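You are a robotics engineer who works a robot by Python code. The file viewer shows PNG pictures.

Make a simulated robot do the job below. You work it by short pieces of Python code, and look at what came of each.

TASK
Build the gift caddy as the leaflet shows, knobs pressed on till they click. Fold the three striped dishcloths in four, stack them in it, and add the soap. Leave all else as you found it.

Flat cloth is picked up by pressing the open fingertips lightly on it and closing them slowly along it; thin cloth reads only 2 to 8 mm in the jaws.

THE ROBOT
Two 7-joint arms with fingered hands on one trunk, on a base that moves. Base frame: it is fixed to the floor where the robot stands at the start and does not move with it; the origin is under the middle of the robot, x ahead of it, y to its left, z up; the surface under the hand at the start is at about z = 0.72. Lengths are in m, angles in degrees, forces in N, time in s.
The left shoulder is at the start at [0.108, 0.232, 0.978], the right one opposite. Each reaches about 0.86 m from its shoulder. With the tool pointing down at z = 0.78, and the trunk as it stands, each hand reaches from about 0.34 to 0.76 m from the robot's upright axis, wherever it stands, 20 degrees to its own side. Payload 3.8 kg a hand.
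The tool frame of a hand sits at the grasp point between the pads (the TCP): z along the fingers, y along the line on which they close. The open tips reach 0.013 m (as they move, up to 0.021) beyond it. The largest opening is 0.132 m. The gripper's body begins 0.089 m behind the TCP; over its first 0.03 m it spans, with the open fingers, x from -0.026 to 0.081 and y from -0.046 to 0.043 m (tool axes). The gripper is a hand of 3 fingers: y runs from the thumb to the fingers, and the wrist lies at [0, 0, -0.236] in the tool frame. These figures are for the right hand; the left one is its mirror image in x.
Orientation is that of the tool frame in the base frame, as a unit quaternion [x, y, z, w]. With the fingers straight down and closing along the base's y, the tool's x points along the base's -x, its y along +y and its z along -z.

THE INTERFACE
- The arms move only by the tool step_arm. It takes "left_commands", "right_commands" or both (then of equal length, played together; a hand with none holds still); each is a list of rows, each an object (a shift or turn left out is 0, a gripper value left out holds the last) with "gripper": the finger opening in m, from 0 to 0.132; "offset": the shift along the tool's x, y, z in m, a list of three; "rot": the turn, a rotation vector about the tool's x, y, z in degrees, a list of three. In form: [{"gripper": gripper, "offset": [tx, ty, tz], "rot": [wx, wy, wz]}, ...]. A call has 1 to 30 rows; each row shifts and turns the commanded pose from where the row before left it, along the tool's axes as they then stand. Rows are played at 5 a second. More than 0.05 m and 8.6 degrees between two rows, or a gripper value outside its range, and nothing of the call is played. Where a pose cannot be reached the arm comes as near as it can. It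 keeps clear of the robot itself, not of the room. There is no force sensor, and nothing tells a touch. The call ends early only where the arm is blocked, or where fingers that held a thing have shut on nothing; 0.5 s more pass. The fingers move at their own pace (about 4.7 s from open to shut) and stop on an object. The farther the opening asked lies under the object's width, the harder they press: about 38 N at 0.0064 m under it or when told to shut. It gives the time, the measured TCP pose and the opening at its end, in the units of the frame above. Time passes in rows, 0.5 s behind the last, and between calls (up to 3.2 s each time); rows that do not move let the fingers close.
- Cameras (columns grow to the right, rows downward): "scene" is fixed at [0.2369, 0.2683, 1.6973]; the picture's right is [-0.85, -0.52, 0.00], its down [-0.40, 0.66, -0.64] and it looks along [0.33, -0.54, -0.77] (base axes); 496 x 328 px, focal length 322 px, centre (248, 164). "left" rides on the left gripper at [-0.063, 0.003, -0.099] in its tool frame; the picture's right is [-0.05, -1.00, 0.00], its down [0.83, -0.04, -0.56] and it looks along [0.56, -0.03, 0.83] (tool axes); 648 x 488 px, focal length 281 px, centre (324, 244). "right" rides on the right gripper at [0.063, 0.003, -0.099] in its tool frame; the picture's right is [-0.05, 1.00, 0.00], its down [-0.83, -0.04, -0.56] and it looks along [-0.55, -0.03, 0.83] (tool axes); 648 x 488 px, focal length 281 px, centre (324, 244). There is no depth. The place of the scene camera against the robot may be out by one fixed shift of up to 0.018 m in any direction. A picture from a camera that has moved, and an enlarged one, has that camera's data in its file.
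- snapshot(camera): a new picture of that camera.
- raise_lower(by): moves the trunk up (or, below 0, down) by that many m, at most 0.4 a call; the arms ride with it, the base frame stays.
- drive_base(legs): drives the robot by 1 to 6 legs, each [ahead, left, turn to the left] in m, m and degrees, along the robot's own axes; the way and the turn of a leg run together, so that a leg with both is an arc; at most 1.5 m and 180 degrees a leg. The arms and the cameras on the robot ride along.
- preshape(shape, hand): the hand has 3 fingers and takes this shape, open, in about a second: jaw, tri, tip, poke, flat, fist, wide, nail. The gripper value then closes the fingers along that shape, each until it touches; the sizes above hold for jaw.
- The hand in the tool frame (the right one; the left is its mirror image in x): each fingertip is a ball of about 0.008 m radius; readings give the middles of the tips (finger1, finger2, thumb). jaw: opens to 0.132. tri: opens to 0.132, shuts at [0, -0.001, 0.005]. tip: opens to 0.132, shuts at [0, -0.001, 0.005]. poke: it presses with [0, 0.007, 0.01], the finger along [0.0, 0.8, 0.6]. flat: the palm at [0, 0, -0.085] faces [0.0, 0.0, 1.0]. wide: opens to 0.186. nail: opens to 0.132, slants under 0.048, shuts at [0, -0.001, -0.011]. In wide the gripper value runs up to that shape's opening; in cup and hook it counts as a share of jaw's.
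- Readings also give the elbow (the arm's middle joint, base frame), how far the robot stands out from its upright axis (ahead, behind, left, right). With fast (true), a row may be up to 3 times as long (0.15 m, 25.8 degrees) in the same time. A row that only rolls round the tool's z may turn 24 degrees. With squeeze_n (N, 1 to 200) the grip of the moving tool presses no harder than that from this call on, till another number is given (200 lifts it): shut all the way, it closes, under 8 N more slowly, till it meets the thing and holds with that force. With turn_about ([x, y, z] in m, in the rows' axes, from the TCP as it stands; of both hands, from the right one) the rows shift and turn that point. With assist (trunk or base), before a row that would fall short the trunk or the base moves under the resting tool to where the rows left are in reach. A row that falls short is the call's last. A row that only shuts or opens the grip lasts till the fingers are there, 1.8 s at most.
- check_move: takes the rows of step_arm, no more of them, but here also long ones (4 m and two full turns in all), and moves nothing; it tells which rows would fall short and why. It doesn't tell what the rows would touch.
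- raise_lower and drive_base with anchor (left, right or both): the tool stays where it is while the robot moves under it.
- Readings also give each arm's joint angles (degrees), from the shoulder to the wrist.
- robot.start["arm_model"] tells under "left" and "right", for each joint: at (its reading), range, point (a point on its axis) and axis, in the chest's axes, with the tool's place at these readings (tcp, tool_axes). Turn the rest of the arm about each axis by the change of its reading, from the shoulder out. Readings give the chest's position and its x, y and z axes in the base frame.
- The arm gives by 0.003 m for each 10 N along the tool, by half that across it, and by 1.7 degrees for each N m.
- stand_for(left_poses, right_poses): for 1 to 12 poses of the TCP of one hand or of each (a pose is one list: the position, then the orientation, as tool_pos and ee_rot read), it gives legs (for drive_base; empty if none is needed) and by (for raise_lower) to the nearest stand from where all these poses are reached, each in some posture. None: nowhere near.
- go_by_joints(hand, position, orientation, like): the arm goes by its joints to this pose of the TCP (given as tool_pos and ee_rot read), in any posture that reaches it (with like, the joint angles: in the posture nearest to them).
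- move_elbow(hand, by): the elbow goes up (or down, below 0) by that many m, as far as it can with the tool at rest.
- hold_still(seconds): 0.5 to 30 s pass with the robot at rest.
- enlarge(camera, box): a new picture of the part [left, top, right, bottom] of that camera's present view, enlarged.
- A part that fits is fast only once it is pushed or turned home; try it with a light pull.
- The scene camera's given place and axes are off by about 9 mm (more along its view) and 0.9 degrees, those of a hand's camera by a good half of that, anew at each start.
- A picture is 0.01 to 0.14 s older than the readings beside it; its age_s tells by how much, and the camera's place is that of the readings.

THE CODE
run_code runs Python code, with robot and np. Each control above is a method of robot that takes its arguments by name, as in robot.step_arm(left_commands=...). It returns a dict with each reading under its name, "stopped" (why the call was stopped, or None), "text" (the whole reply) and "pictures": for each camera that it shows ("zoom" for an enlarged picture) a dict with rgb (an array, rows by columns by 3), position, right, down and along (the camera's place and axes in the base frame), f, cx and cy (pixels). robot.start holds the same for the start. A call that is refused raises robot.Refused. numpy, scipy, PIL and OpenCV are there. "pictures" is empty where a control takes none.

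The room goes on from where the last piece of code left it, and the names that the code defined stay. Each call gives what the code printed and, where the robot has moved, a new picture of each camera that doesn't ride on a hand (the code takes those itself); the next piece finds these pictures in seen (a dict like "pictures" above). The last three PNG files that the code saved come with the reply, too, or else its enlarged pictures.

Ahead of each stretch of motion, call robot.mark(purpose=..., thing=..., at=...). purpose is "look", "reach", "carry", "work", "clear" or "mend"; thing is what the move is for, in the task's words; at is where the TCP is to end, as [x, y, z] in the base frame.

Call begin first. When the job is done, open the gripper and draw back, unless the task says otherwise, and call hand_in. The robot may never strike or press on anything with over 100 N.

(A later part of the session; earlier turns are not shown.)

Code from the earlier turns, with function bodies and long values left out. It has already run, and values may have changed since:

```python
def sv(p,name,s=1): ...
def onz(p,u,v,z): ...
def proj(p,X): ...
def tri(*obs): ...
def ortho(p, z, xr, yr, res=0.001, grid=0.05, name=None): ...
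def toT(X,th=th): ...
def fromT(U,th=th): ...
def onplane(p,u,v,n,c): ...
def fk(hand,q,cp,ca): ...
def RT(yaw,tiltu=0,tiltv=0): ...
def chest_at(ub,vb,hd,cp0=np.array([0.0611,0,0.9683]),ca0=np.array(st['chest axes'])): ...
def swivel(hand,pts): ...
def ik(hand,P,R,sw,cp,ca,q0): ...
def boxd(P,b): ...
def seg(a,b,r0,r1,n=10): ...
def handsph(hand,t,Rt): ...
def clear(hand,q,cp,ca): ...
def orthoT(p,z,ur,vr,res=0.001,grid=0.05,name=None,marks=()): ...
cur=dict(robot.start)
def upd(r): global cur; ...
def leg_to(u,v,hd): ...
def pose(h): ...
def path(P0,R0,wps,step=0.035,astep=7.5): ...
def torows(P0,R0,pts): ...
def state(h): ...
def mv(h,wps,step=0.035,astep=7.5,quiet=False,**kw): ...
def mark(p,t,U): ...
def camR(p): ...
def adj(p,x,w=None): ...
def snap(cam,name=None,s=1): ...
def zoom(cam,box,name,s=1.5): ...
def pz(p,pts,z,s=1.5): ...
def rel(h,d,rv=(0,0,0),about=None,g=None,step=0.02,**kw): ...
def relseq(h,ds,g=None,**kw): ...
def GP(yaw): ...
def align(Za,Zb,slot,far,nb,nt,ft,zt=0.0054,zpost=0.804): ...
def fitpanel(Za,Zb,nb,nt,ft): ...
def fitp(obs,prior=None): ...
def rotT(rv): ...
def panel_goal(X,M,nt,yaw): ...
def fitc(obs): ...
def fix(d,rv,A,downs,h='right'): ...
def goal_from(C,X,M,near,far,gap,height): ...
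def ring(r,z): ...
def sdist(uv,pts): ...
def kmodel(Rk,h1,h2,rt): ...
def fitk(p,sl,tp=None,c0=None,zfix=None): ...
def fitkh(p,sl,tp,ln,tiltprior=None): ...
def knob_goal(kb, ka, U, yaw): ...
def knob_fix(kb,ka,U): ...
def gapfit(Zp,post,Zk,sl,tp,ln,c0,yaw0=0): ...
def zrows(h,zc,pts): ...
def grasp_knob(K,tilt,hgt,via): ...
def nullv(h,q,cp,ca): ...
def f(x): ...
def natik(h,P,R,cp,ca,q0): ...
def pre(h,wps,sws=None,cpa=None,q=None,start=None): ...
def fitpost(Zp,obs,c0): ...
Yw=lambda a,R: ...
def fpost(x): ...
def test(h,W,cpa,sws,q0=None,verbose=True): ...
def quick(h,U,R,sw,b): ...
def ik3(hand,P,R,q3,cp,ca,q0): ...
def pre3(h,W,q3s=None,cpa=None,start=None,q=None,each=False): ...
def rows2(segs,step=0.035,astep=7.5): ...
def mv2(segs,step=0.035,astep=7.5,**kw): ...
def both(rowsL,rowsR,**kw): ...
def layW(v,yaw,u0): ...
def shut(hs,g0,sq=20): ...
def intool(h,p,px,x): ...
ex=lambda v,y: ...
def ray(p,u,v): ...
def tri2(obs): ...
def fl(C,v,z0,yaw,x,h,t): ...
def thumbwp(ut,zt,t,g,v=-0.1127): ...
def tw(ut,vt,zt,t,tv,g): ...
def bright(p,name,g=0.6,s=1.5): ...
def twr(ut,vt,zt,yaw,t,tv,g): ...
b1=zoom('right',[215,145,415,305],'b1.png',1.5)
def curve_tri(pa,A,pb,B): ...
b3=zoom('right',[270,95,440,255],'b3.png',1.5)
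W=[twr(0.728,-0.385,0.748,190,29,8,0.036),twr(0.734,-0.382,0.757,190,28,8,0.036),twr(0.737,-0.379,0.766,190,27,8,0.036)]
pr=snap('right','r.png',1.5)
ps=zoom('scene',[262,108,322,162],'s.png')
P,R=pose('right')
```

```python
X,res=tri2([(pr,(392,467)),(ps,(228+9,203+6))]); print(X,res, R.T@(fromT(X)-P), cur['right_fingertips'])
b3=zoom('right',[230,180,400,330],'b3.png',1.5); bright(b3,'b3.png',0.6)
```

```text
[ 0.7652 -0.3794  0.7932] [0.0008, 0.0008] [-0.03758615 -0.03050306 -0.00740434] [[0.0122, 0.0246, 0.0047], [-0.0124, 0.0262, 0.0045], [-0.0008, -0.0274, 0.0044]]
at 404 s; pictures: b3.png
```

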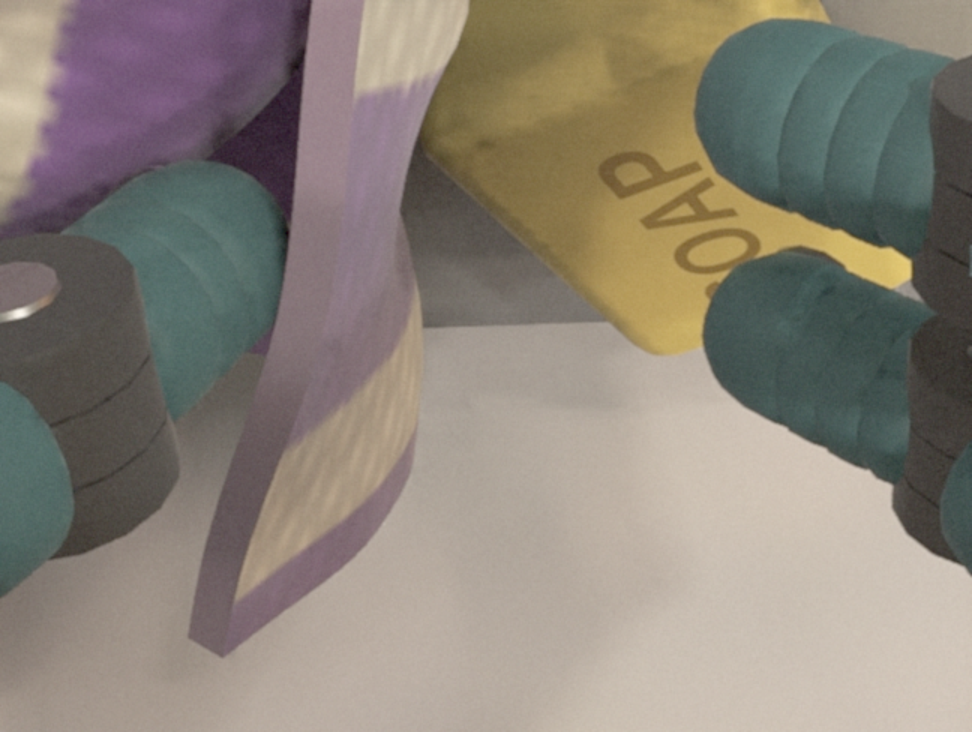

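```python
W=[twr(0.748,-0.379,0.766,190,29,8,0.036),twr(0.760,-0.379,0.768,190,30,8,0.036)]
pre3('right',[w[:2] for w in W],q3s=(-100,-88))
r=mv('right',W,step=0.006)
b3=zoom('right',[230,160,420,320],'b3.png',1.5); bright(b3,'b3.png',0.6)
ps=zoom('scene',[256,108,316,162],'s.png'); bright(ps,'s.png')
P,R=pose('right'); print([toT(P+R@np.array(t)).round(4) for t in cur['right_fingertips']])
```

```text
right q3 -100 ikerr 0 [(('wrist', 'shelfR'), (0.027, [0.74, -0.35, 0.77])), (('fore', 'shelfR'), (0.028, [0.75, -0.35, 0.77])), (('wrist', 'leaflet'), (0.037, [0.74, -0.35, 0.77]))] end q [ 126   77 -100   75  108  -46  -87]
right q3 -88 ikerr 0 [(('wrist', 'shelfR'), (0.027, [0.74, -0.35, 0.77])), (('fore', 'shelfR'), (0.03, [0.75, -0.35, 0.77])), (('wrist', 'leaflet'), (0.037, [0.74, -0.35, 0.77]))] end q [119  78 -88  75 102 -51 -85]
t=405.0 right T [ 0.7536 -0.3535  0.7733] x [-0.852 -0.1   -0.514] z [ 0.503  0.118 -0.856] w 0.0353 
   q [122.4, 77.8, -93.9, 75.1, 104.8, -48.6, -85.9] sw 73 elb [ 0.3414 -0.4152  1.022 ] chest z 0.9671 [(0.027, 'wrist', 'shelfR'), (0.029, 'fore', 'shelfR')]
[array([ 0.742 , -0.3298,  0.7642]), array([ 0.7626, -0.3258,  0.7771]), array([ 0.7605, -0.3799,  0.7686])]
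at 405 s; pictures: scene, b3.png, s.png
```

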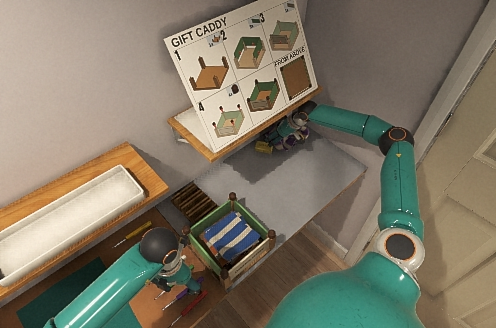

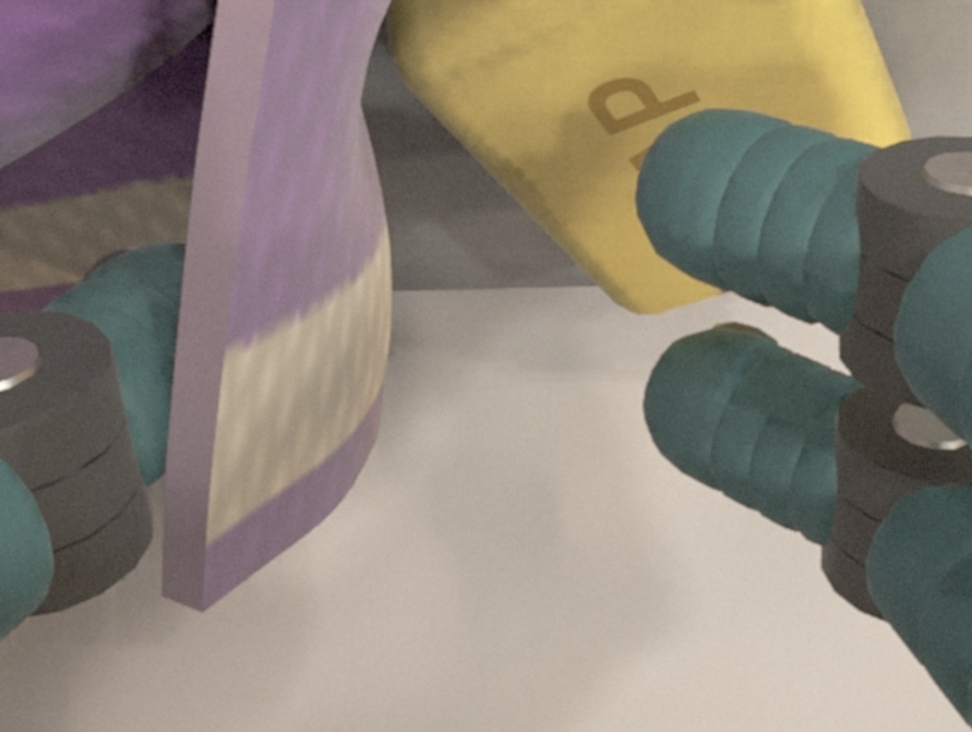

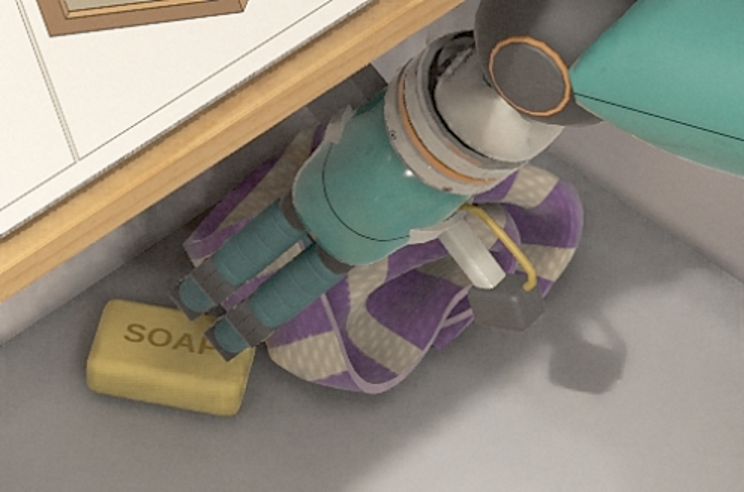

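```python
mark('work','purple striped dishcloth: pinch a corner',(0.756,-0.367,0.771))
W=[twr(0.760,-0.379+0.0008*k,0.768,190,30,8,g) for k,g in enumerate([0.031,0.026,0.021,0.016,0.011,0.006])]
W[-1]=W[-1][:2]+(0.0,)
r=mv('right',W,step=0.01,squeeze_n=20)
r=upd(robot.step_arm(right_commands=[{'gripper':0.0}],squeeze_n=20)); state('right'); print(cur['right_fingertips'])
b3=zoom('right',[230,160,420,320],'b3.png',1.5); bright(b3,'b3.png',0.6)
ps=zoom('scene',[256,108,316,162],'s.png'); bright(ps,'s.png')
```

```text
t=406.7 right T [ 0.7566 -0.3636  0.772 ] x [-0.852 -0.107 -0.512] z [ 0.5    0.123 -0.857] w 0.0028 
   q [121.3, 77.3, -92.8, 72.3, 106.6, -49.2, -89.6] sw 73 elb [ 0.3431 -0.4146  1.019 ] chest z 0.9671 [(0.028, 'wrist', 'shelfR'), (0.03, 'fore', 'shelfR')]
t=407.4 right T [ 0.7566 -0.3633  0.7718] x [-0.852 -0.107 -0.512] z [ 0.5    0.123 -0.857] w 0.0 
   q [121.3, 77.3, -92.8, 72.3, 106.6, -49.2, -89.5] sw 73 elb [ 0.3431 -0.4146  1.019 ] chest z 0.9671 [(0.028, 'wrist', 'shelfR'), (0.03, 'fore', 'shelfR')]
[[0.012, 0.0056, 0.0056], [-0.0114, 0.0078, 0.0068], [-0.0001, -0.0088, 0.005]]
at 407 s; pictures: scene, b3.png, s.png
```

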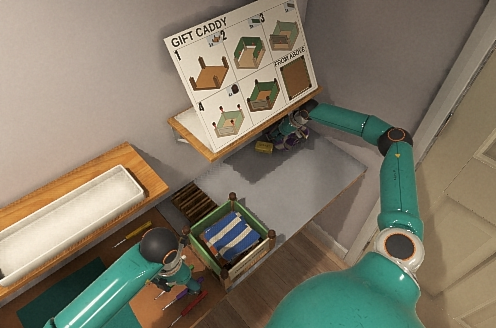

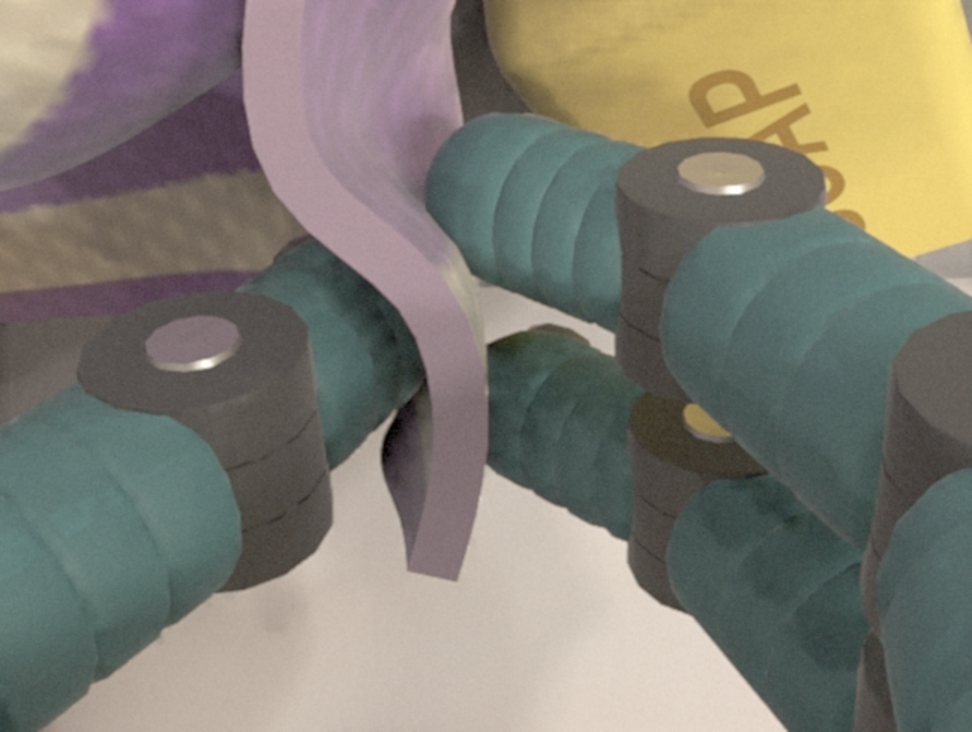

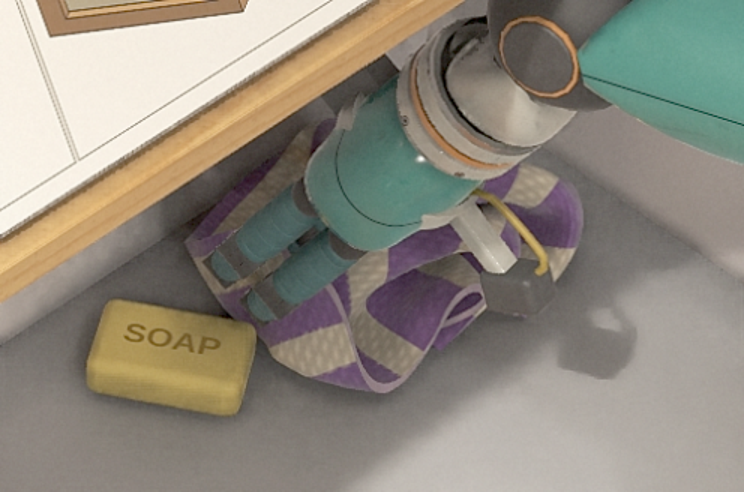

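```python
WR=[((0.72,-0.368,0.776),RT(187,30,6),None),((0.66,-0.365,0.793),RT(172,30,3),None),((0.60,-0.355,0.838),RT(150,28),None),((0.555,-0.338,0.92),RT(125,26),None),((0.54,-0.32,0.99),RT(105,28),None),((0.54,-0.31,1.045),RT(95,32),None)]
pre3('right',[w[:2] for w in WR],q3s=(-100,-82),each=True)
WL=[((0.475,0.22,0.89),RT(112,0,-8),0.04),((0.475,0.16,0.90),RT(104,0,-16),0.04),((0.478,0.10,0.90),RT(98,0,-26),0.04),((0.485,0.03,0.90),RT(92,0,-36),0.04),((0.495,-0.05,0.89),RT(90,0,-45),0.04),((0.51,-0.12,0.865),RT(90,0,-50),0.04)]
pre3('left',[w[:2] for w in WL]+[((0.53,-0.27,0.80),RT(90,0,-55))],q3s=(-85,-60),each=True)
```

```text
[ 0.72  -0.368  0.776] [ 127   84 -100   84  103  -47  -81] sw 70 (0.026, 'wrist', 'shelfR')
     [ 0.66  -0.365  0.793] [ 130   94 -100  100   93  -50  -56] sw 73 (0.036, 'upper', 'frame')
     [ 0.6   -0.355  0.838] [ 139  103 -100  113   91  -61  -30] sw 79 (0.033, 'upper', 'frame')
     [ 0.555 -0.338  0.92 ] [ 155  107 -100  116   98  -77   -5] sw 89 (0.044, 'upper', 'frame')
     [ 0.54 -0.32  0.99] [ 167  105 -100  114  103  -86   17] sw 95 (0.047, 'upper', 'frame')
     [ 0.54  -0.31   1.045] [169 102 -95 111 104 -90  28] sw 99 (0.049, 'upper', 'frame')
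right q3 -100 ikerr 0 [(('wrist', 'shelfR'), (0.026, [0.72, -0.37, 0.78])), (('upper', 'frame'), (0.031, [0.63, -0.36, 0.82])), (('fore', 'shelfR'), (0.032, [0.72, -0.37, 0.78]))] end q [169 102 -95 111 104 -90  28]
     [ 0.72  -0.368  0.776] [114  84 -82  84  96 -53 -79] sw 78 (0.026, 'wrist', 'shelfR')
     [ 0.66  -0.365  0.793] [115  95 -82 100  90 -54 -56] sw 78 (0.03, 'upper', 'frame')
     [ 0.6   -0.355  0.838] [123 103 -82 113  91 -63 -30] sw 81 (0.03, 'upper', 'frame')
     [ 0.555 -0.338  0.92 ] [138 107 -82 116  99 -79  -4] sw 89 (0.042, 'upper', 'frame')
     [ 0.54 -0.32  0.99] [150 105 -82 114 103 -88  18] sw 96 (0.043, 'upper', 'frame')
     [ 0.54  -0.31   1.045] [158 102 -82 111 103 -92  29] sw 101 (0.045, 'upper', 'frame')
right q3 -82 ikerr 0 [(('wrist', 'shelfR'), (0.026, [0.72, -0.37, 0.78])), (('upper', 'frame'), (0.027, [0.63, -0.36, 0.82])), (('fore', 'shelfR'), (0.032, [0.72, -0.37, 0.78]))] end q [158 102 -82 111 103 -92  29]
     [0.475 0.22  0.89 ] [150  95 -85 138 -58  84 -73] sw 83 (0.104, 'cam', 'shelfL')
     [0.475 0.16  0.9  ] [151  89 -85 136 -58  75 -77] sw 80 (0.106, 'palm', 'shelfL')
     [0.478 0.1   0.9  ] [149  84 -85 135 -62  62 -80] sw 78 (0.104, 'palm', 'shelfL')
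     [0.485 0.03  0.9  ] [145  77 -85 133 -69  49 -80] sw 76 (0.091, 'upper', 'shelfL')
     [ 0.495 -0.05   0.89 ] [140  65 -85 128 -84  39 -72] sw 75 (0.052, 'upper', 'shelfL')
     [ 0.51  -0.12   0.865] [134  54 -85 119 -97  34 -65] sw 77 (0.022, 'upper', 'shelfL')
     [ 0.53 -0.27  0.8 ] [ 126   27  -85   90 -106   28  -68] sw 82 (0.043, 'upper', 'shelfL')
left q3 -85 ikerr 0 [(('upper', 'shelfL'), (0.014, [0.52, -0.18, 0.84])), (('fore', 'shelfL'), (0.02, [0.52, -0.18, 0.84])), (('upper', 'tray'), (0.034, [0.51, -0.15, 0.85]))] end q [ 126   27  -85   90 -106   28  -68]
     [0.475 0.22  0.89 ] [129  93 -60 137 -58  90 -70] sw 89 (0.104, 'cam', 'shelfL')
     [0.475 0.16  0.9  ] [130  86 -60 135 -60  82 -73] sw 89 (0.106, 'palm', 'shelfL')
     [0.478 0.1   0.9  ] [128  81 -60 135 -66  72 -75] sw 89 (0.086, 'upper', 'shelfL')
     [0.485 0.03  0.9  ] [124  73 -60 133 -76  62 -75] sw 90 (0.057, 'upper', 'shelfL')
     [ 0.495 -0.05   0.89 ] [119  60 -60 128 -91  56 -71] sw 94 (0.034, 'upper', 'shelfL')
     [ 0.51  -0.12   0.865] [ 113   48  -60  119 -103   54  -70] sw 99 (0.055, 'upper', 'shelfL')
     [ 0.53 -0.27  0.8 ] [ 107   21  -60   90 -116   49  -81] sw 112 (0.101, 'wrist', 'shelfR')
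left q3 -60 ikerr 0 [(('upper', 'shelfL'), (0.034, [0.5, -0.05, 0.89])), (('fore', 'shelfL'), (0.04, [0.5, -0.05, 0.89])), (('upper', 'tray'), (0.054, [0.5, -0.05, 0.89]))] end q [ 107   21  -60   90 -116   49  -81]
at 407 s; pictures: none, as the robot has not moved
```

```python
mark('work','purple striped dishcloth: lift to shake out',WR[-1][0])
r=mv('right',WR,step=0.022)
pr=snap('right','r.png',1.5); bright(pr,'r.png',0.8)
ps=zoom('scene',[245,95,365,215],'s.png'); bright(ps,'s.png',0.7)
```

```text
t=412.0 right T [ 0.5408 -0.3097  1.0456] x [-0.078  0.996 -0.047] z [ 0.527  0.001 -0.85 ] w 0.0 
   q [148.3, 101.9, -71.2, 110.3, 103.1, -93.1, 28.8] sw 102 elb [ 0.2055 -0.4525  1.0879] chest z 0.9686 [(0.041, 'upper', 'frame'), (0.047, 'fore', 'frame')]
at 413 s; pictures: scene, r.png, s.png
```

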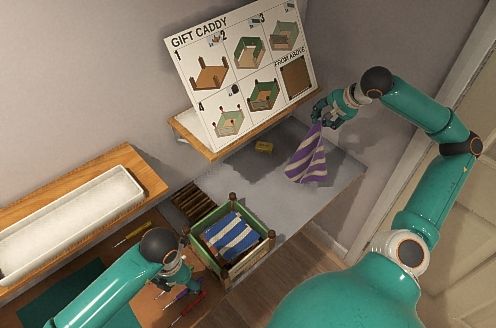

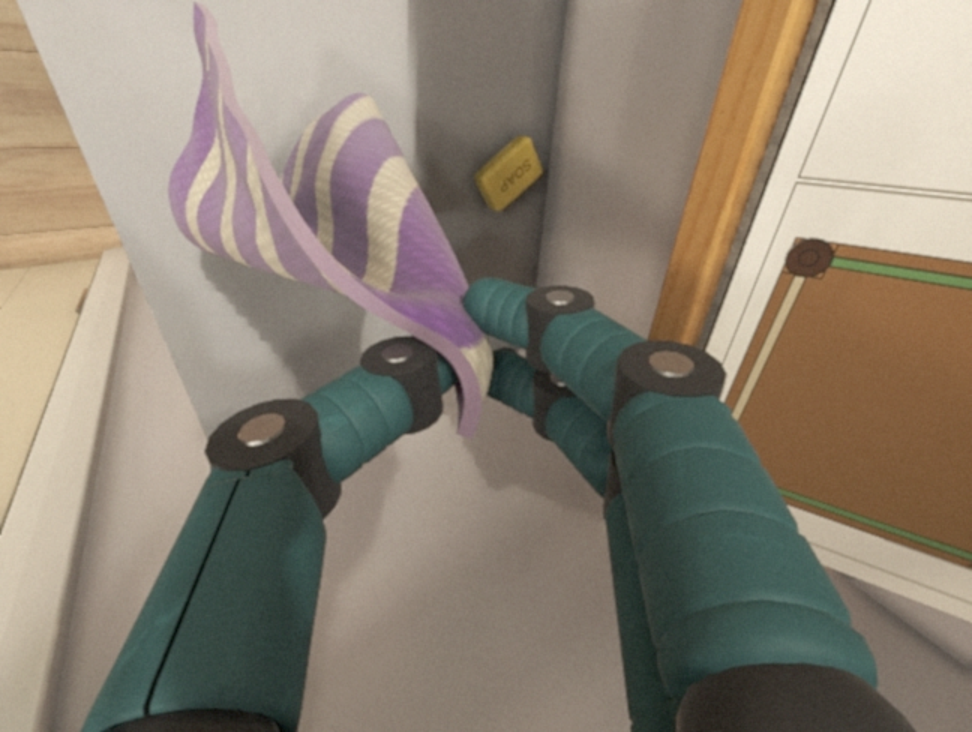

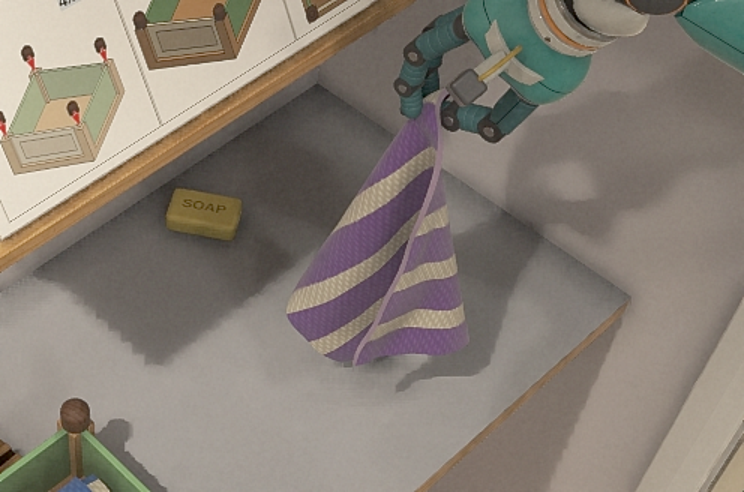

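```python
s3=zoom('scene',[290,150,335,190],'s3.png'); bright(s3,'s3.png',0.6)
b3=zoom('right',[80,0,260,200],'b3.png',1.5); bright(b3,'b3.png',0.9)
print(tri2([(pr,(200,5)),(ps,(356,364))]))
```

```text
(array([ 0.5048, -0.2202,  0.8456]), [0.0032, 0.0032])
at 416 s; pictures: s3.png, b3.png
```

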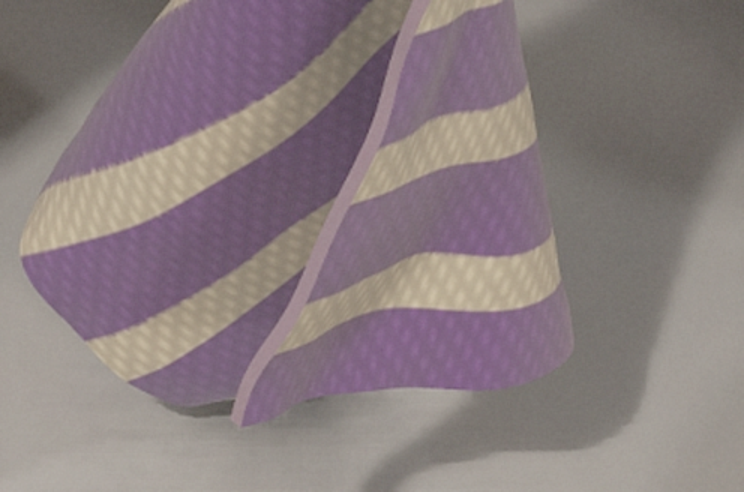

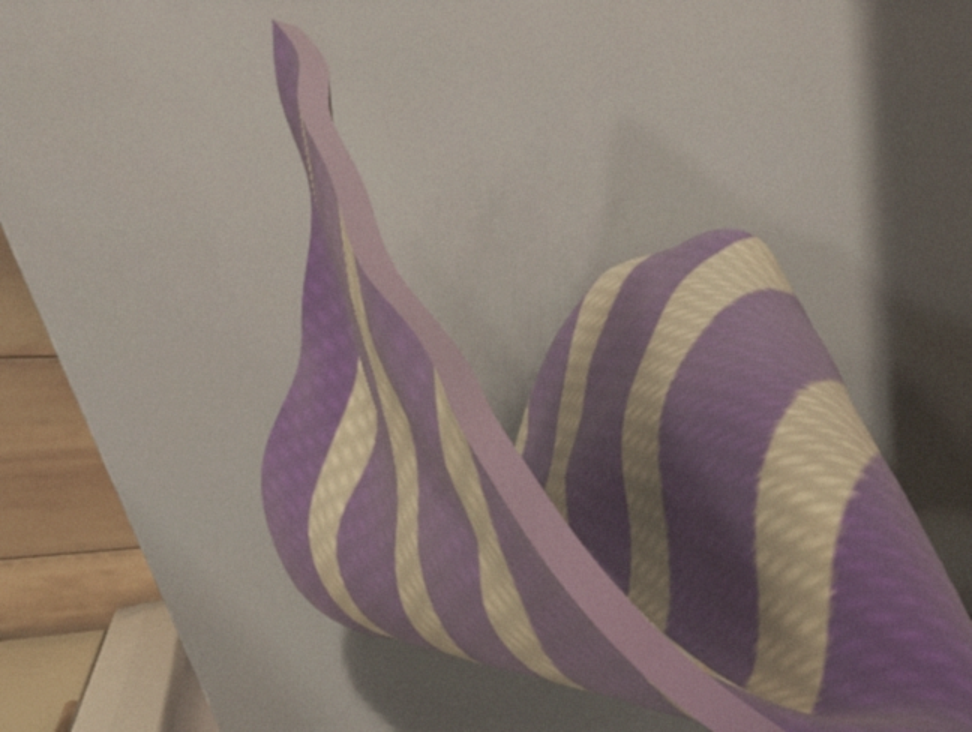

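```python
s3=zoom('scene',[290,150,335,190],'s3.png'); bright(s3,'s3.png',0.6)
b3=zoom('right',[80,0,260,200],'b3.png',1.5); bright(b3,'b3.png',0.9)
for n,p1,p2 in [('D',(275,21),(243,427)),('w5 lo',(300,115),(278,352)),('w4 lo',(340,205),(352,203)),('w3 lo',(435,368),(416,35))]:
    print(n,tri2([(b3,p1),(s3,p2)]))
curve_tri(b3,[(300,130),(311,220),(302,330),(285,400),(263,470)],s3,[(243,427),(300,400),(350,390),(420,387),(500,389),(550,375),(573,350)])
```

```text
D (array([ 0.4958, -0.2213,  0.8456]), [0.0014, 0.0014])
w5 lo (array([ 0.4966, -0.235 ,  0.865 ]), [0.0034, 0.0034])
w4 lo (array([ 0.4954, -0.2485,  0.918 ]), [0.0017, 0.0017])
w3 lo (array([ 0.4988, -0.2651,  0.9672]), [0.0016, 0.0016])
(300, 130) [297. 401.] (array([ 0.4935, -0.2383,  0.8451]), [0.0, 0.0])
(311, 220) [337. 393.] (array([ 0.491 , -0.2531,  0.8383]), [0.0, 0.0])
(302, 330) [402. 388.] (array([ 0.4836, -0.2736,  0.8297]), [0.0002, 0.0002])
(285, 400) [454. 388.] (array([ 0.4761, -0.288 ,  0.8245]), [0.0001, 0.0001])
(263, 470) [513. 385.] (array([ 0.467 , -0.303 ,  0.8213]), [0.0001, 0.0001])
at 416 s; pictures: s3.png, b3.png
```

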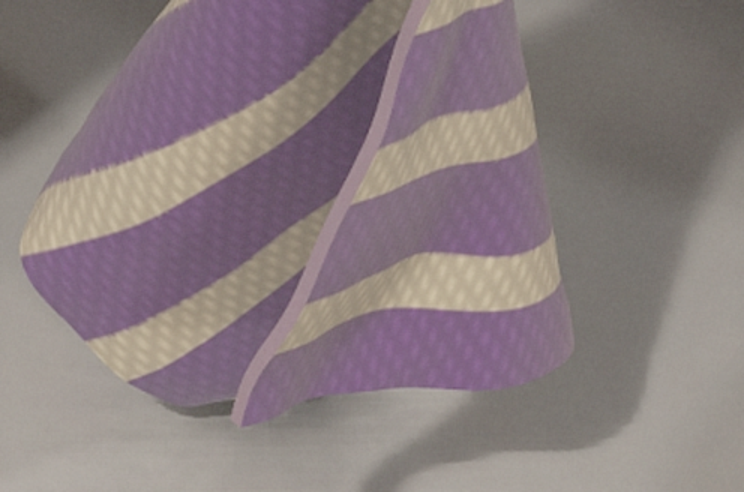

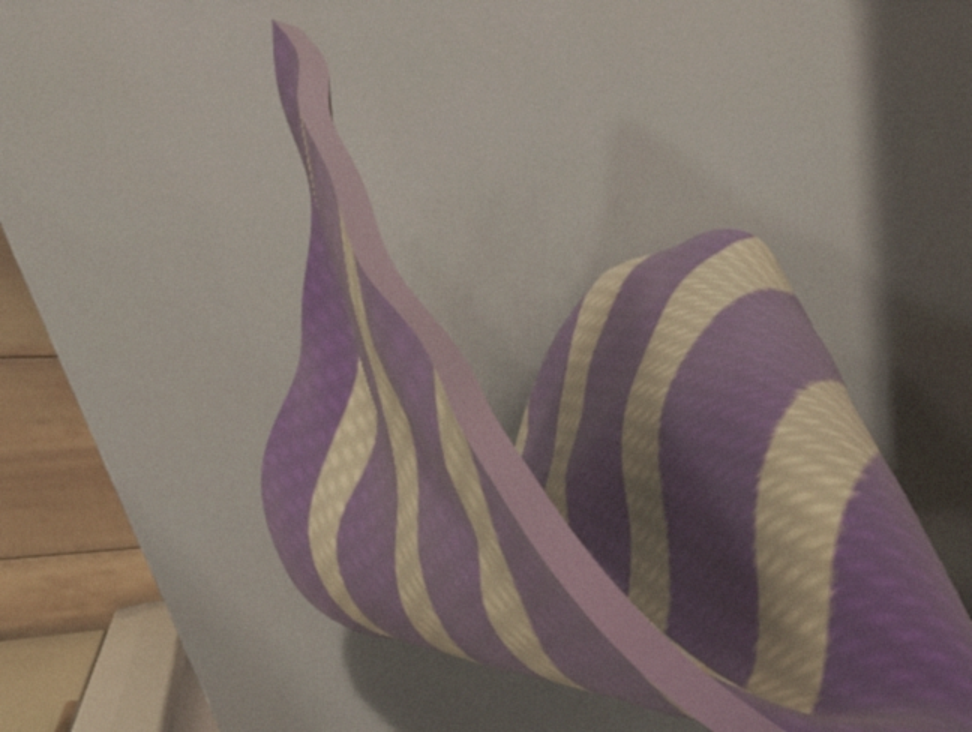

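```python
WL=[((0.47,0.17,0.90),RT(106,0,-15),0.04),((0.47,0.08,0.90),RT(96,0,-32),0.04),((0.472,-0.02,0.895),RT(90,0,-48),0.04),((0.48,-0.11,0.885),RT(90,0,-60),0.04),((0.492,-0.17,0.875),RT(90,0,-66),0.04)]
pre3('left',[w[:2] for w in WL]+[((0.495,-0.24,0.855),RT(90,0,-68))],q3s=(-85,-70,-55),each=True)
def leftrows(W,step=0.035,astep=7.5):
    P0,R0=pose('left'); return torows(P0,R0,path(P0,R0,[(fromT(w[0]),)+tuple(w[1:]) for w in W],step,astep))
rows=leftrows(WL+[((0.495,-0.24,0.855),RT(90,0,-68),0.04)]); print(len(rows))
print(robot.check_move(left_commands=rows)['text'][:800])
```

```text
[0.47 0.17 0.9 ] [151  90 -85 137 -57  76 -75] sw 81 (0.111, 'palm', 'shelfL')
     [0.47 0.08 0.9 ] [147  84 -85 138 -64  54 -79] sw 78 (0.113, 'palm', 'shelfL')
     [ 0.472 -0.02   0.895] [139  72 -85 137 -87  35 -68] sw 76 (0.069, 'upper', 'shelfL')
     [ 0.48  -0.11   0.885] [ 132   58  -85  129 -119   27  -45] sw 77 (0.026, 'upper', 'shelfL')
     [ 0.492 -0.17   0.875] [ 127   48  -85  120 -135   23  -34] sw 79 (0.016, 'upper', 'shelfL')
     [ 0.495 -0.24   0.855] [ 125   36  -85  108 -142   22  -32] sw 82 (0.029, 'upper', 'shelfL')
left q3 -85 ikerr 0 [(('upper', 'shelfL'), (0.016, [0.49, -0.17, 0.88])), (('fore', 'shelfL'), (0.022, [0.49, -0.17, 0.88])), (('upper', 'tray'), (0.036, [0.49, -0.17, 0.88]))] end q [ 125   36  -85  108 -142   22  -32]
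     [0.47 0.17 0.9 ] [139  89 -70 137 -58  80 -73] sw 85 (0.111, 'palm', 'shelfL')
     [0.47 0.08 0.9 ] [134  83 -70 138 -67  60 -76] sw 84 (0.098, 'upper', 'shelfL')
     [ 0.472 -0.02   0.895] [127  71 -70 136 -89  44 -68] sw 85 (0.051, 'upper', 'shelfL')
     [ 0.48  -0.11   0.885] [ 119   56  -70  129 -114   37  -55] sw 89 (0.033, 'upper', 'shelfL')
     [ 0.492 -0.17   0.875] [ 114   46  -70  120 -125   33  -52] sw 94 (0.055, 'upper', 'shelfL')
     [ 0.495 -0.24   0.855] [ 112   33  -70  107 -130   32  -54] sw 98 (0.086, 'upper', 'shelfL')
left q3 -70 ikerr 0 [(('upper', 'shelfL'), (0.031, [0.48, -0.08, 0.89])), (('fore', 'shelfL'), (0.037, [0.48, -0.08, 0.89])), (('upper', 'tray'), (0.052, [0.48, -0.08, 0.89]))] end q [ 112   33  -70  107 -130   32  -54]
     [0.47 0.17 0.9 ] [126  87 -55 137 -60  85 -70] sw 91 (0.108, 'upper', 'shelfL')
     [0.47 0.08 0.9 ] [122  80 -55 138 -69  67 -74] sw 91 (0.081, 'upper', 'shelfL')
     [ 0.472 -0.02   0.895] [114  66 -55 136 -92  54 -68] sw 95 (0.049, 'upper', 'shelfL')
     [ 0.48  -0.11   0.885] [ 106   50  -55  129 -113   49  -63] sw 103 (0.083, 'upper', 'shelfL')
     [ 0.492 -0.17   0.875] [ 102   39  -55  120 -122   46  -65] sw 110 (0.109, 'wrist', 'shelfR')
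     [ 0.495 -0.24   0.855] [ 100   26  -55  107 -128   45  -70] sw 117 (0.08, 'upper', 'table')
left q3 -55 ikerr 0 [(('upper', 'shelfL'), (0.049, [0.47, -0.02, 0.9])), (('fore', 'shelfL'), (0.055, [0.47, -0.02, 0.9])), (('upper', 'tray'), (0.07, [0.47, -0.02, 0.9]))] end q [ 100   26  -55  107 -128   45  -70]
17
every row is in reach
left fingertips at the last pose, as now bent (base frame): [[0.434, -0.386, 0.862], [0.437, -0.378, 0.84], [0.381, -0.365, 0.852]]
at 416 s; pictures: scene
```

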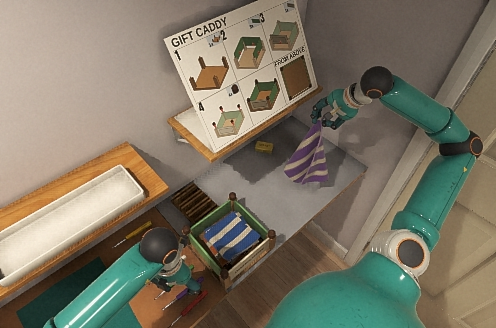

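```python
mark('reach','purple striped dishcloth: second corner',(0.495,-0.24,0.855))
r=mv('left',WL[:3]+[((0.481,-0.12,0.884),RT(90,0,-61),0.04)],step=0.04,astep=8)
pl=snap('left','l.png',1.5); bright(pl,'l.png',0.8)
s3=zoom('scene',[290,150,335,190],'s3.png'); bright(s3,'s3.png',0.6)
b3=zoom('right',[80,0,260,200],'b3.png',1.5); bright(b3,'b3.png',0.9)
```

```text
t=418.7 left T [ 0.4819 -0.1201  0.8826] x [-0.002  0.486 -0.874] z [-0.001 -0.874 -0.486] w 0.0386 
   q [113.3, 52.4, -64.5, 127.6, -115.6, 40.8, -57.3] sw 95 elb [0.5593 0.3727 0.9621] chest z 0.9682 [(0.052, 'upper', 'shelfL'), (0.058, 'fore', 'shelfL')]
at 419 s; pictures: scene, l.png, s3.png, b3.png
```

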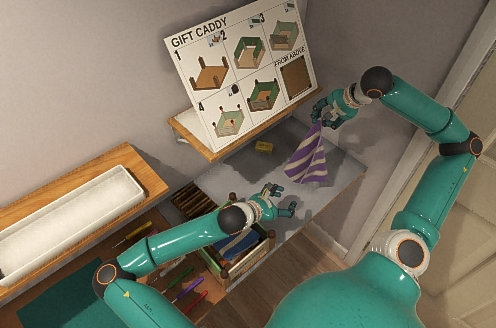

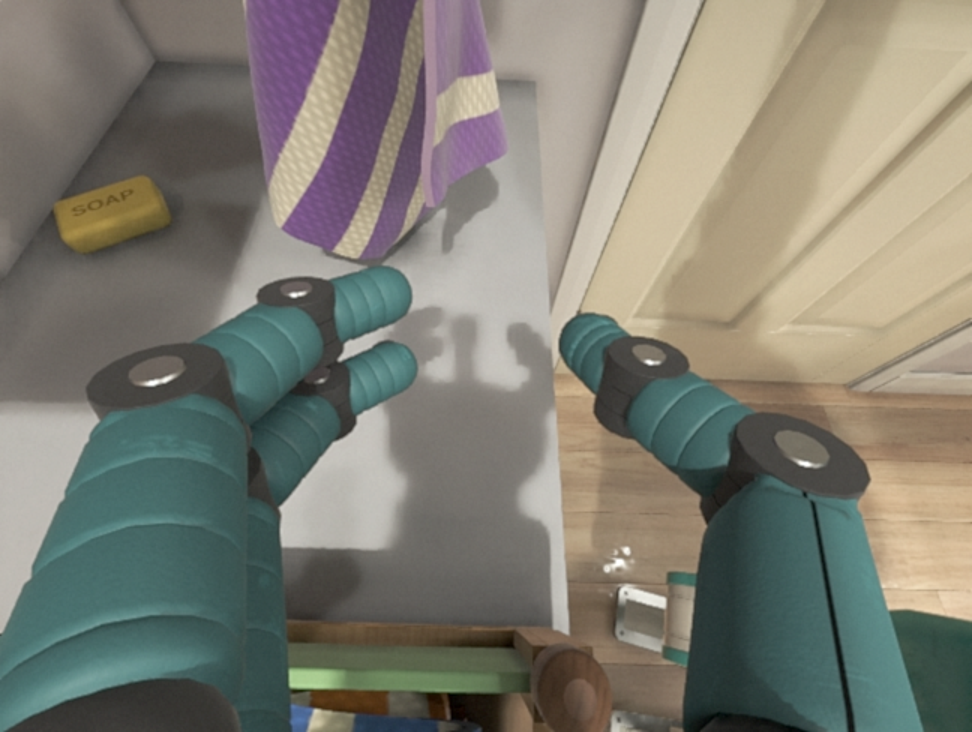

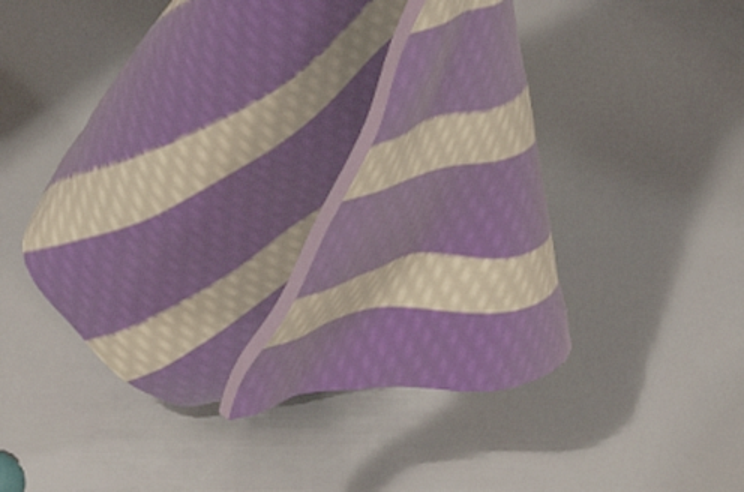

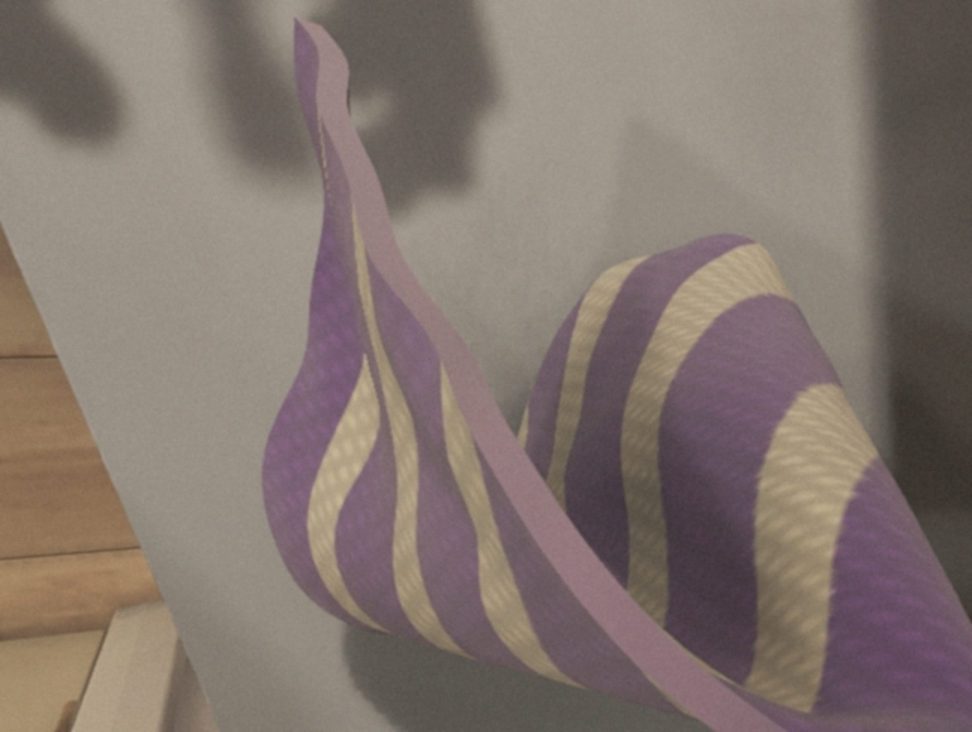

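```python
print(tri2([(b3,(296,18)),(pl,(435,208))]),tri2([(b3,(296,18)),(pl,(435,208)),(s3,(230,419))]))
print(tri2([(s3,(265,350)),(pl,(434,147))]))
curve_tri(b3,[(318,130),(324,220),(308,330)],pl,[(435,208),(447,188),(470,174),(506,155)])
```

```text
(array([ 0.5025, -0.2203,  0.841 ]), [0.0041, 0.0041]) (array([ 0.5025, -0.2208,  0.842 ]), [0.0041, 0.0043, 0.0014])
(array([ 0.5059, -0.2354,  0.8605]), [0.0015, 0.0015])
(318, 130) [458. 181.] (array([ 0.4968, -0.2379,  0.8421]), [0.0, 0.0])
(324, 220) [465. 177.] (array([ 0.4937, -0.2531,  0.8328]), [0.0001, 0.0001])
(308, 330) [483. 167.] (array([ 0.4846, -0.2743,  0.8232]), [0.0, 0.0])
at 419 s; pictures: none, as the robot has not moved
```

```python
r=mv('left',[((0.497,-0.18,0.872),RT(90,0,-65),0.038),((0.501,-0.212,0.864),RT(90,0,-66),0.034,0.016),((0.501,-0.239,0.856),RT(90,0,-66),0.03,0.012)],step=0.03)
pl=snap('left','l.png',1.5); bright(pl,'l.png',0.8)
s3=zoom('scene',[280,150,335,200],'s3.png'); bright(s3,'s3.png',0.6)
b3=zoom('right',[60,0,240,160],'b3.png',1.5); bright(b3,'b3.png',0.9)
```

```text
t=421.4 left T [ 0.5016 -0.2388  0.8552] x [ 0.005  0.414 -0.91 ] z [ 0.003 -0.91  -0.414] w 0.0297 
   q [112.5, 32.5, -68.0, 106.0, -124.8, 35.5, -59.9] sw 100 elb [0.5596 0.2677 0.9211] chest z 0.9682 [(0.085, 'upper', 'shelfL'), (0.091, 'fore', 'shelfL')]
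at 421 s; pictures: scene, l.png, s3.png, b3.png
```

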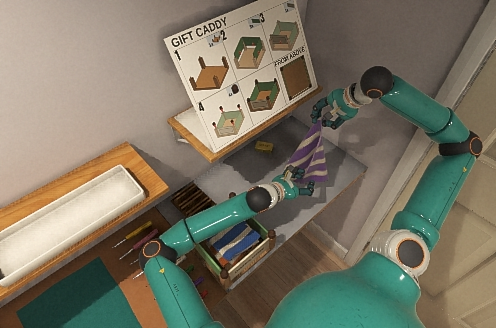

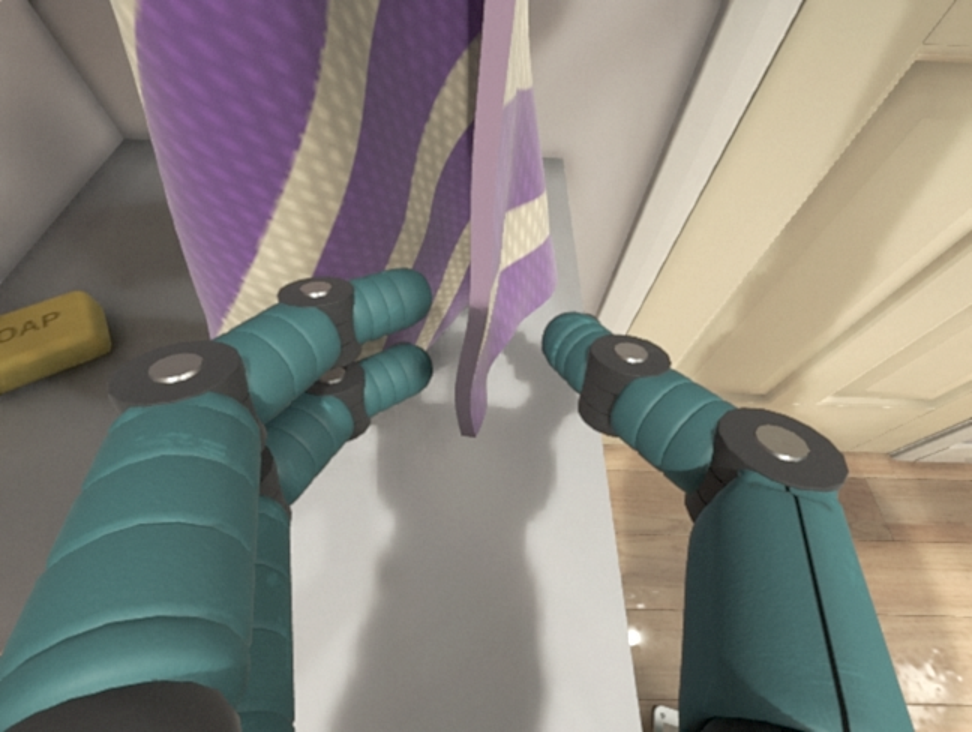

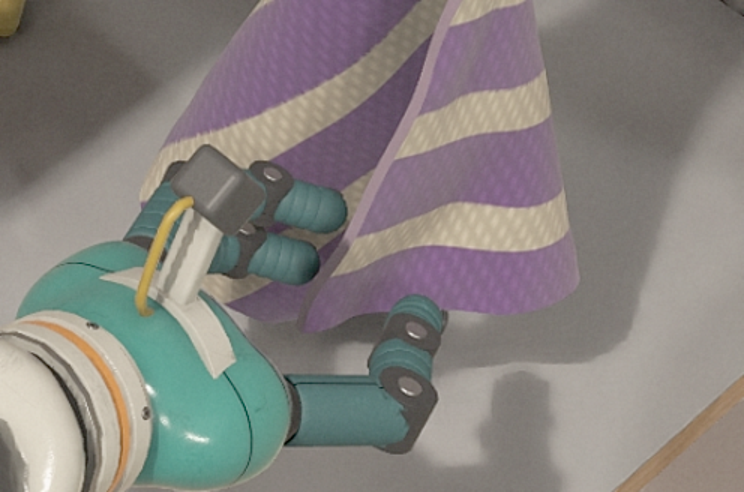

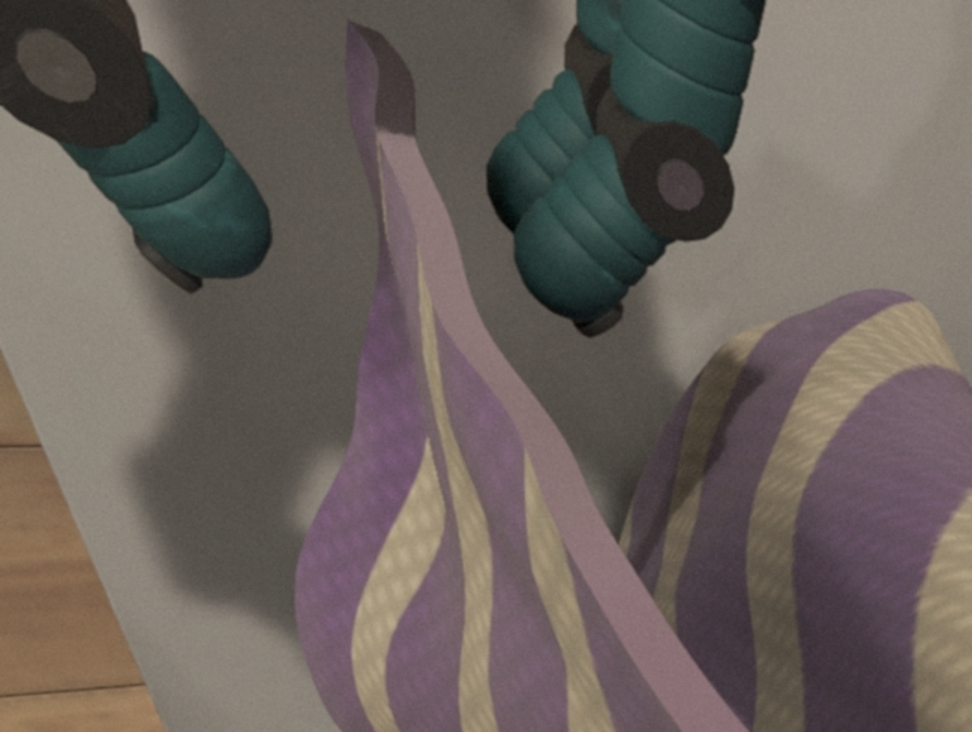

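```python
P,R=pose('left')
for p1,p2,p3 in [((474,436),(349,21),(308,331)),((484,345),(378,135),(333,274))]:
    X,res=tri2([(pl,p1),(b3,p2),(s3,p3)]); print(X,res,R.T@(fromT(X)-P))
    X,res=tri2([(pl,p1),(b3,p2)]); print(X,res,R.T@(fromT(X)-P))
print(proj(b3,np.array([P+R@np.array(t) for t in cur['left_fingertips']]))*1.5)
```

```text
[ 0.5018 -0.2199  0.8451] [0.0029, 0.0025, 0.0016] [ 0.01703627  0.00011561 -0.01303939]
[ 0.5018 -0.2201  0.8386] [0.0021, 0.0021] [ 2.28688636e-02  7.83493655e-05 -1.01637363e-02]
[ 0.5017 -0.2337  0.8656] [0.0008, 0.0037, 0.0031] [-0.0073397   0.000116   -0.00897589]
[ 0.5003 -0.2351  0.8634] [0.0021, 0.0021] [-0.0059243  -0.00129817 -0.00679489]
[[598.06614762 252.3496595 ]
 [563.52778061 179.58695075]
 [233.29801273 203.51954334]]
at 421 s; pictures: none, as the robot has not moved
```

```python
mark('work','purple striped dishcloth: pinch the second corner',(0.5016,-0.239,0.855))
r=upd(robot.step_arm(left_commands=[{'gripper':0.015},{'gripper':0.0},{'gripper':0.0}],squeeze_n=20)); state('left'); print(cur['left_fingertips'])
pl=snap('left','l.png',1.5)
HL=[((0.495,-0.19,0.905),RT(90,3,-48)),((0.485,-0.14,0.955),RT(90,6,-24)),((0.465,-0.112,0.998),RT(90,8,0)),((0.515,-0.112,0.96),RT(90,12,0)),((0.61,-0.112,0.86),RT(90,17,0)),((0.55,-0.112,0.81),RT(90,14,0)),((0.49,-0.112,0.745),RT(90,10,0))]
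HR=[((0.515,-0.318,1.035),RT(93,25,0)),((0.488,-0.322,1.015),RT(91,16,0)),((0.46,-0.325,0.996),RT(90,8,0)),((0.51,-0.325,0.96),RT(90,12,0)),((0.605,-0.325,0.86),RT(90,17,0)),((0.545,-0.325,0.81),RT(90,14,0)),((0.485,-0.325,0.745),RT(90,10,0))]
pre3('left',HL,q3s=(-80,-62),each=True); pre3('right',HR,q3s=(-90,-70),each=True)
```

```text
t=424.0 left T [ 0.5016 -0.239   0.8553] x [ 0.004  0.413 -0.911] z [ 0.002 -0.911 -0.413] w 0.0 
   q [112.5, 32.5, -68.0, 105.9, -124.8, 35.5, -59.8] sw 100 elb [0.5596 0.2677 0.9211] chest z 0.9681 [(0.085, 'upper', 'shelfL'), (0.091, 'fore', 'shelfL')]
[[-0.0124, 0.0064, 0.0058], [0.0121, 0.0059, 0.0064], [-0.0008, -0.0075, 0.0051]]
     [ 0.495 -0.19   0.905] [139  40 -80 109 -97  43 -59] sw 77 (0.027, 'upper', 'shelfL')
     [ 0.485 -0.14   0.955] [154  37 -80  97 -71  69 -72] sw 69 (0.089, 'upper', 'tray')
     [ 0.465 -0.112  0.998] [163  24 -80  77 -60  98 -81] sw 63 (0.133, 'palm', 'shelfR')
     [ 0.515 -0.112  0.96 ] [157  25 -80  78 -70  96 -82] sw 68 (0.084, 'palm', 'shelfR')
     [ 0.61  -0.112  0.86 ] [141  24 -80  76 -90  92 -88] sw 78 (0.026, 'wrist', 'shelfR')
     [ 0.55  -0.112  0.81 ] [137  23 -80  87 -91  91 -76] sw 79 (0.04, 'upper', 'shelfL')
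     [ 0.49  -0.112  0.745] [130  19 -80  94 -95  90 -67] sw 84 (0.048, 'upper', 'shelfL')
left q3 -80 ikerr 0 [(('upper', 'shelfL'), (0.016, [0.5, -0.21, 0.88])), (('fore', 'shelfL'), (0.022, [0.5, -0.21, 0.88])), (('wrist', 'shelfR'), (0.026, [0.61, -0.11, 0.86]))] end q [130  19 -80  94 -95  90 -67]
     [ 0.495 -0.19   0.905] [ 124   35  -62  108 -105   59  -63] sw 97 (0.026, 'upper', 'shelfL')
     [ 0.485 -0.14   0.955] [141  32 -62  97 -84  84 -69] sw 89 (0.041, 'upper', 'shelfL')
     [ 0.465 -0.112  0.998] [152  20 -62  77 -75 110 -75] sw 84 (0.102, 'upper', 'shelfL')
     [ 0.515 -0.112  0.96 ] [145  21 -62  78 -85 110 -79] sw 89 (0.07, 'upper', 'shelfL')
     [ 0.61  -0.112  0.86 ] [ 130   20  -62   76 -106  106  -90] sw 99 (0.026, 'wrist', 'shelfR')
     [ 0.55  -0.112  0.81 ] [ 124   18  -62   87 -107  107  -79] sw 102 (0.061, 'upper', 'shelfL')
     [ 0.49  -0.112  0.745] [ 114   14  -62   94 -111  108  -71] sw 109 (0.097, 'palm', 'table')
left q3 -62 ikerr 0 [(('upper', 'shelfL'), (0.021, [0.49, -0.16, 0.93])), (('wrist', 'shelfR'), (0.026, [0.61, -0.11, 0.86])), (('fore', 'shelfL'), (0.027, [0.49, -0.16, 0.93]))] end q [ 114   14  -62   94 -111  108  -71]
     [ 0.515 -0.318  1.035] [165 103 -90 109 107 -97  29] sw 101 (0.047, 'upper', 'frame')
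     [ 0.488 -0.322  1.015] [ 164  103  -90  109  111 -103   31] sw 100 (0.046, 'upper', 'frame')
     [ 0.46  -0.325  0.996] [ 162  103  -90  110  115 -108   33] sw 98 (0.045, 'upper', 'frame')
     [ 0.51  -0.325  0.96 ] [154 101 -90 109 109 -98  31] sw 92 (0.04, 'upper', 'frame')
     [ 0.605 -0.325  0.86 ] [136  93 -90 104  99 -77  30] sw 81 (0.031, 'wrist', 'shelfR')
     [ 0.545 -0.325  0.81 ] [130 101 -90 117  96 -74  34] sw 79 (0.029, 'upper', 'frame')
     [ 0.485 -0.325  0.745] [119 107 -90 126  91 -68  37] sw 74 (0.037, 'upper', 'frame')
right q3 -90 ikerr 0 [(('upper', 'frame'), (0.029, [0.55, -0.32, 0.81])), (('wrist', 'shelfR'), (0.031, [0.6, -0.32, 0.86])), (('fore', 'frame'), (0.035, [0.55, -0.32, 0.81]))] end q [119 107 -90 126  91 -68  37]
     [ 0.515 -0.318  1.035] [ 148  102  -70  109  107 -100   30] sw 103 (0.041, 'upper', 'frame')
     [ 0.488 -0.322  1.015] [ 146  102  -70  109  111 -106   32] sw 102 (0.04, 'upper', 'frame')
     [ 0.46  -0.325  0.996] [ 144  103  -70  109  115 -111   34] sw 101 (0.04, 'upper', 'frame')
     [ 0.51  -0.325  0.96 ] [ 136  101  -70  109  108 -101   32] sw 96 (0.035, 'upper', 'frame')
     [ 0.605 -0.325  0.86 ] [120  92 -70 104  96 -82  31] sw 87 (0.031, 'wrist', 'shelfR')
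     [ 0.545 -0.325  0.81 ] [112 101 -70 116  95 -77  34] sw 82 (0.026, 'upper', 'frame')
     [ 0.485 -0.325  0.745] [100 106 -70 126  92 -69  37] sw 75 (0.036, 'upper', 'frame')
right q3 -70 ikerr 0 [(('upper', 'frame'), (0.026, [0.55, -0.32, 0.81])), (('wrist', 'shelfR'), (0.031, [0.6, -0.32, 0.86])), (('fore', 'frame'), (0.032, [0.55, -0.32, 0.81]))] end q [100 106 -70 126  92 -69  37]
at 424 s; pictures: scene, l.png
```

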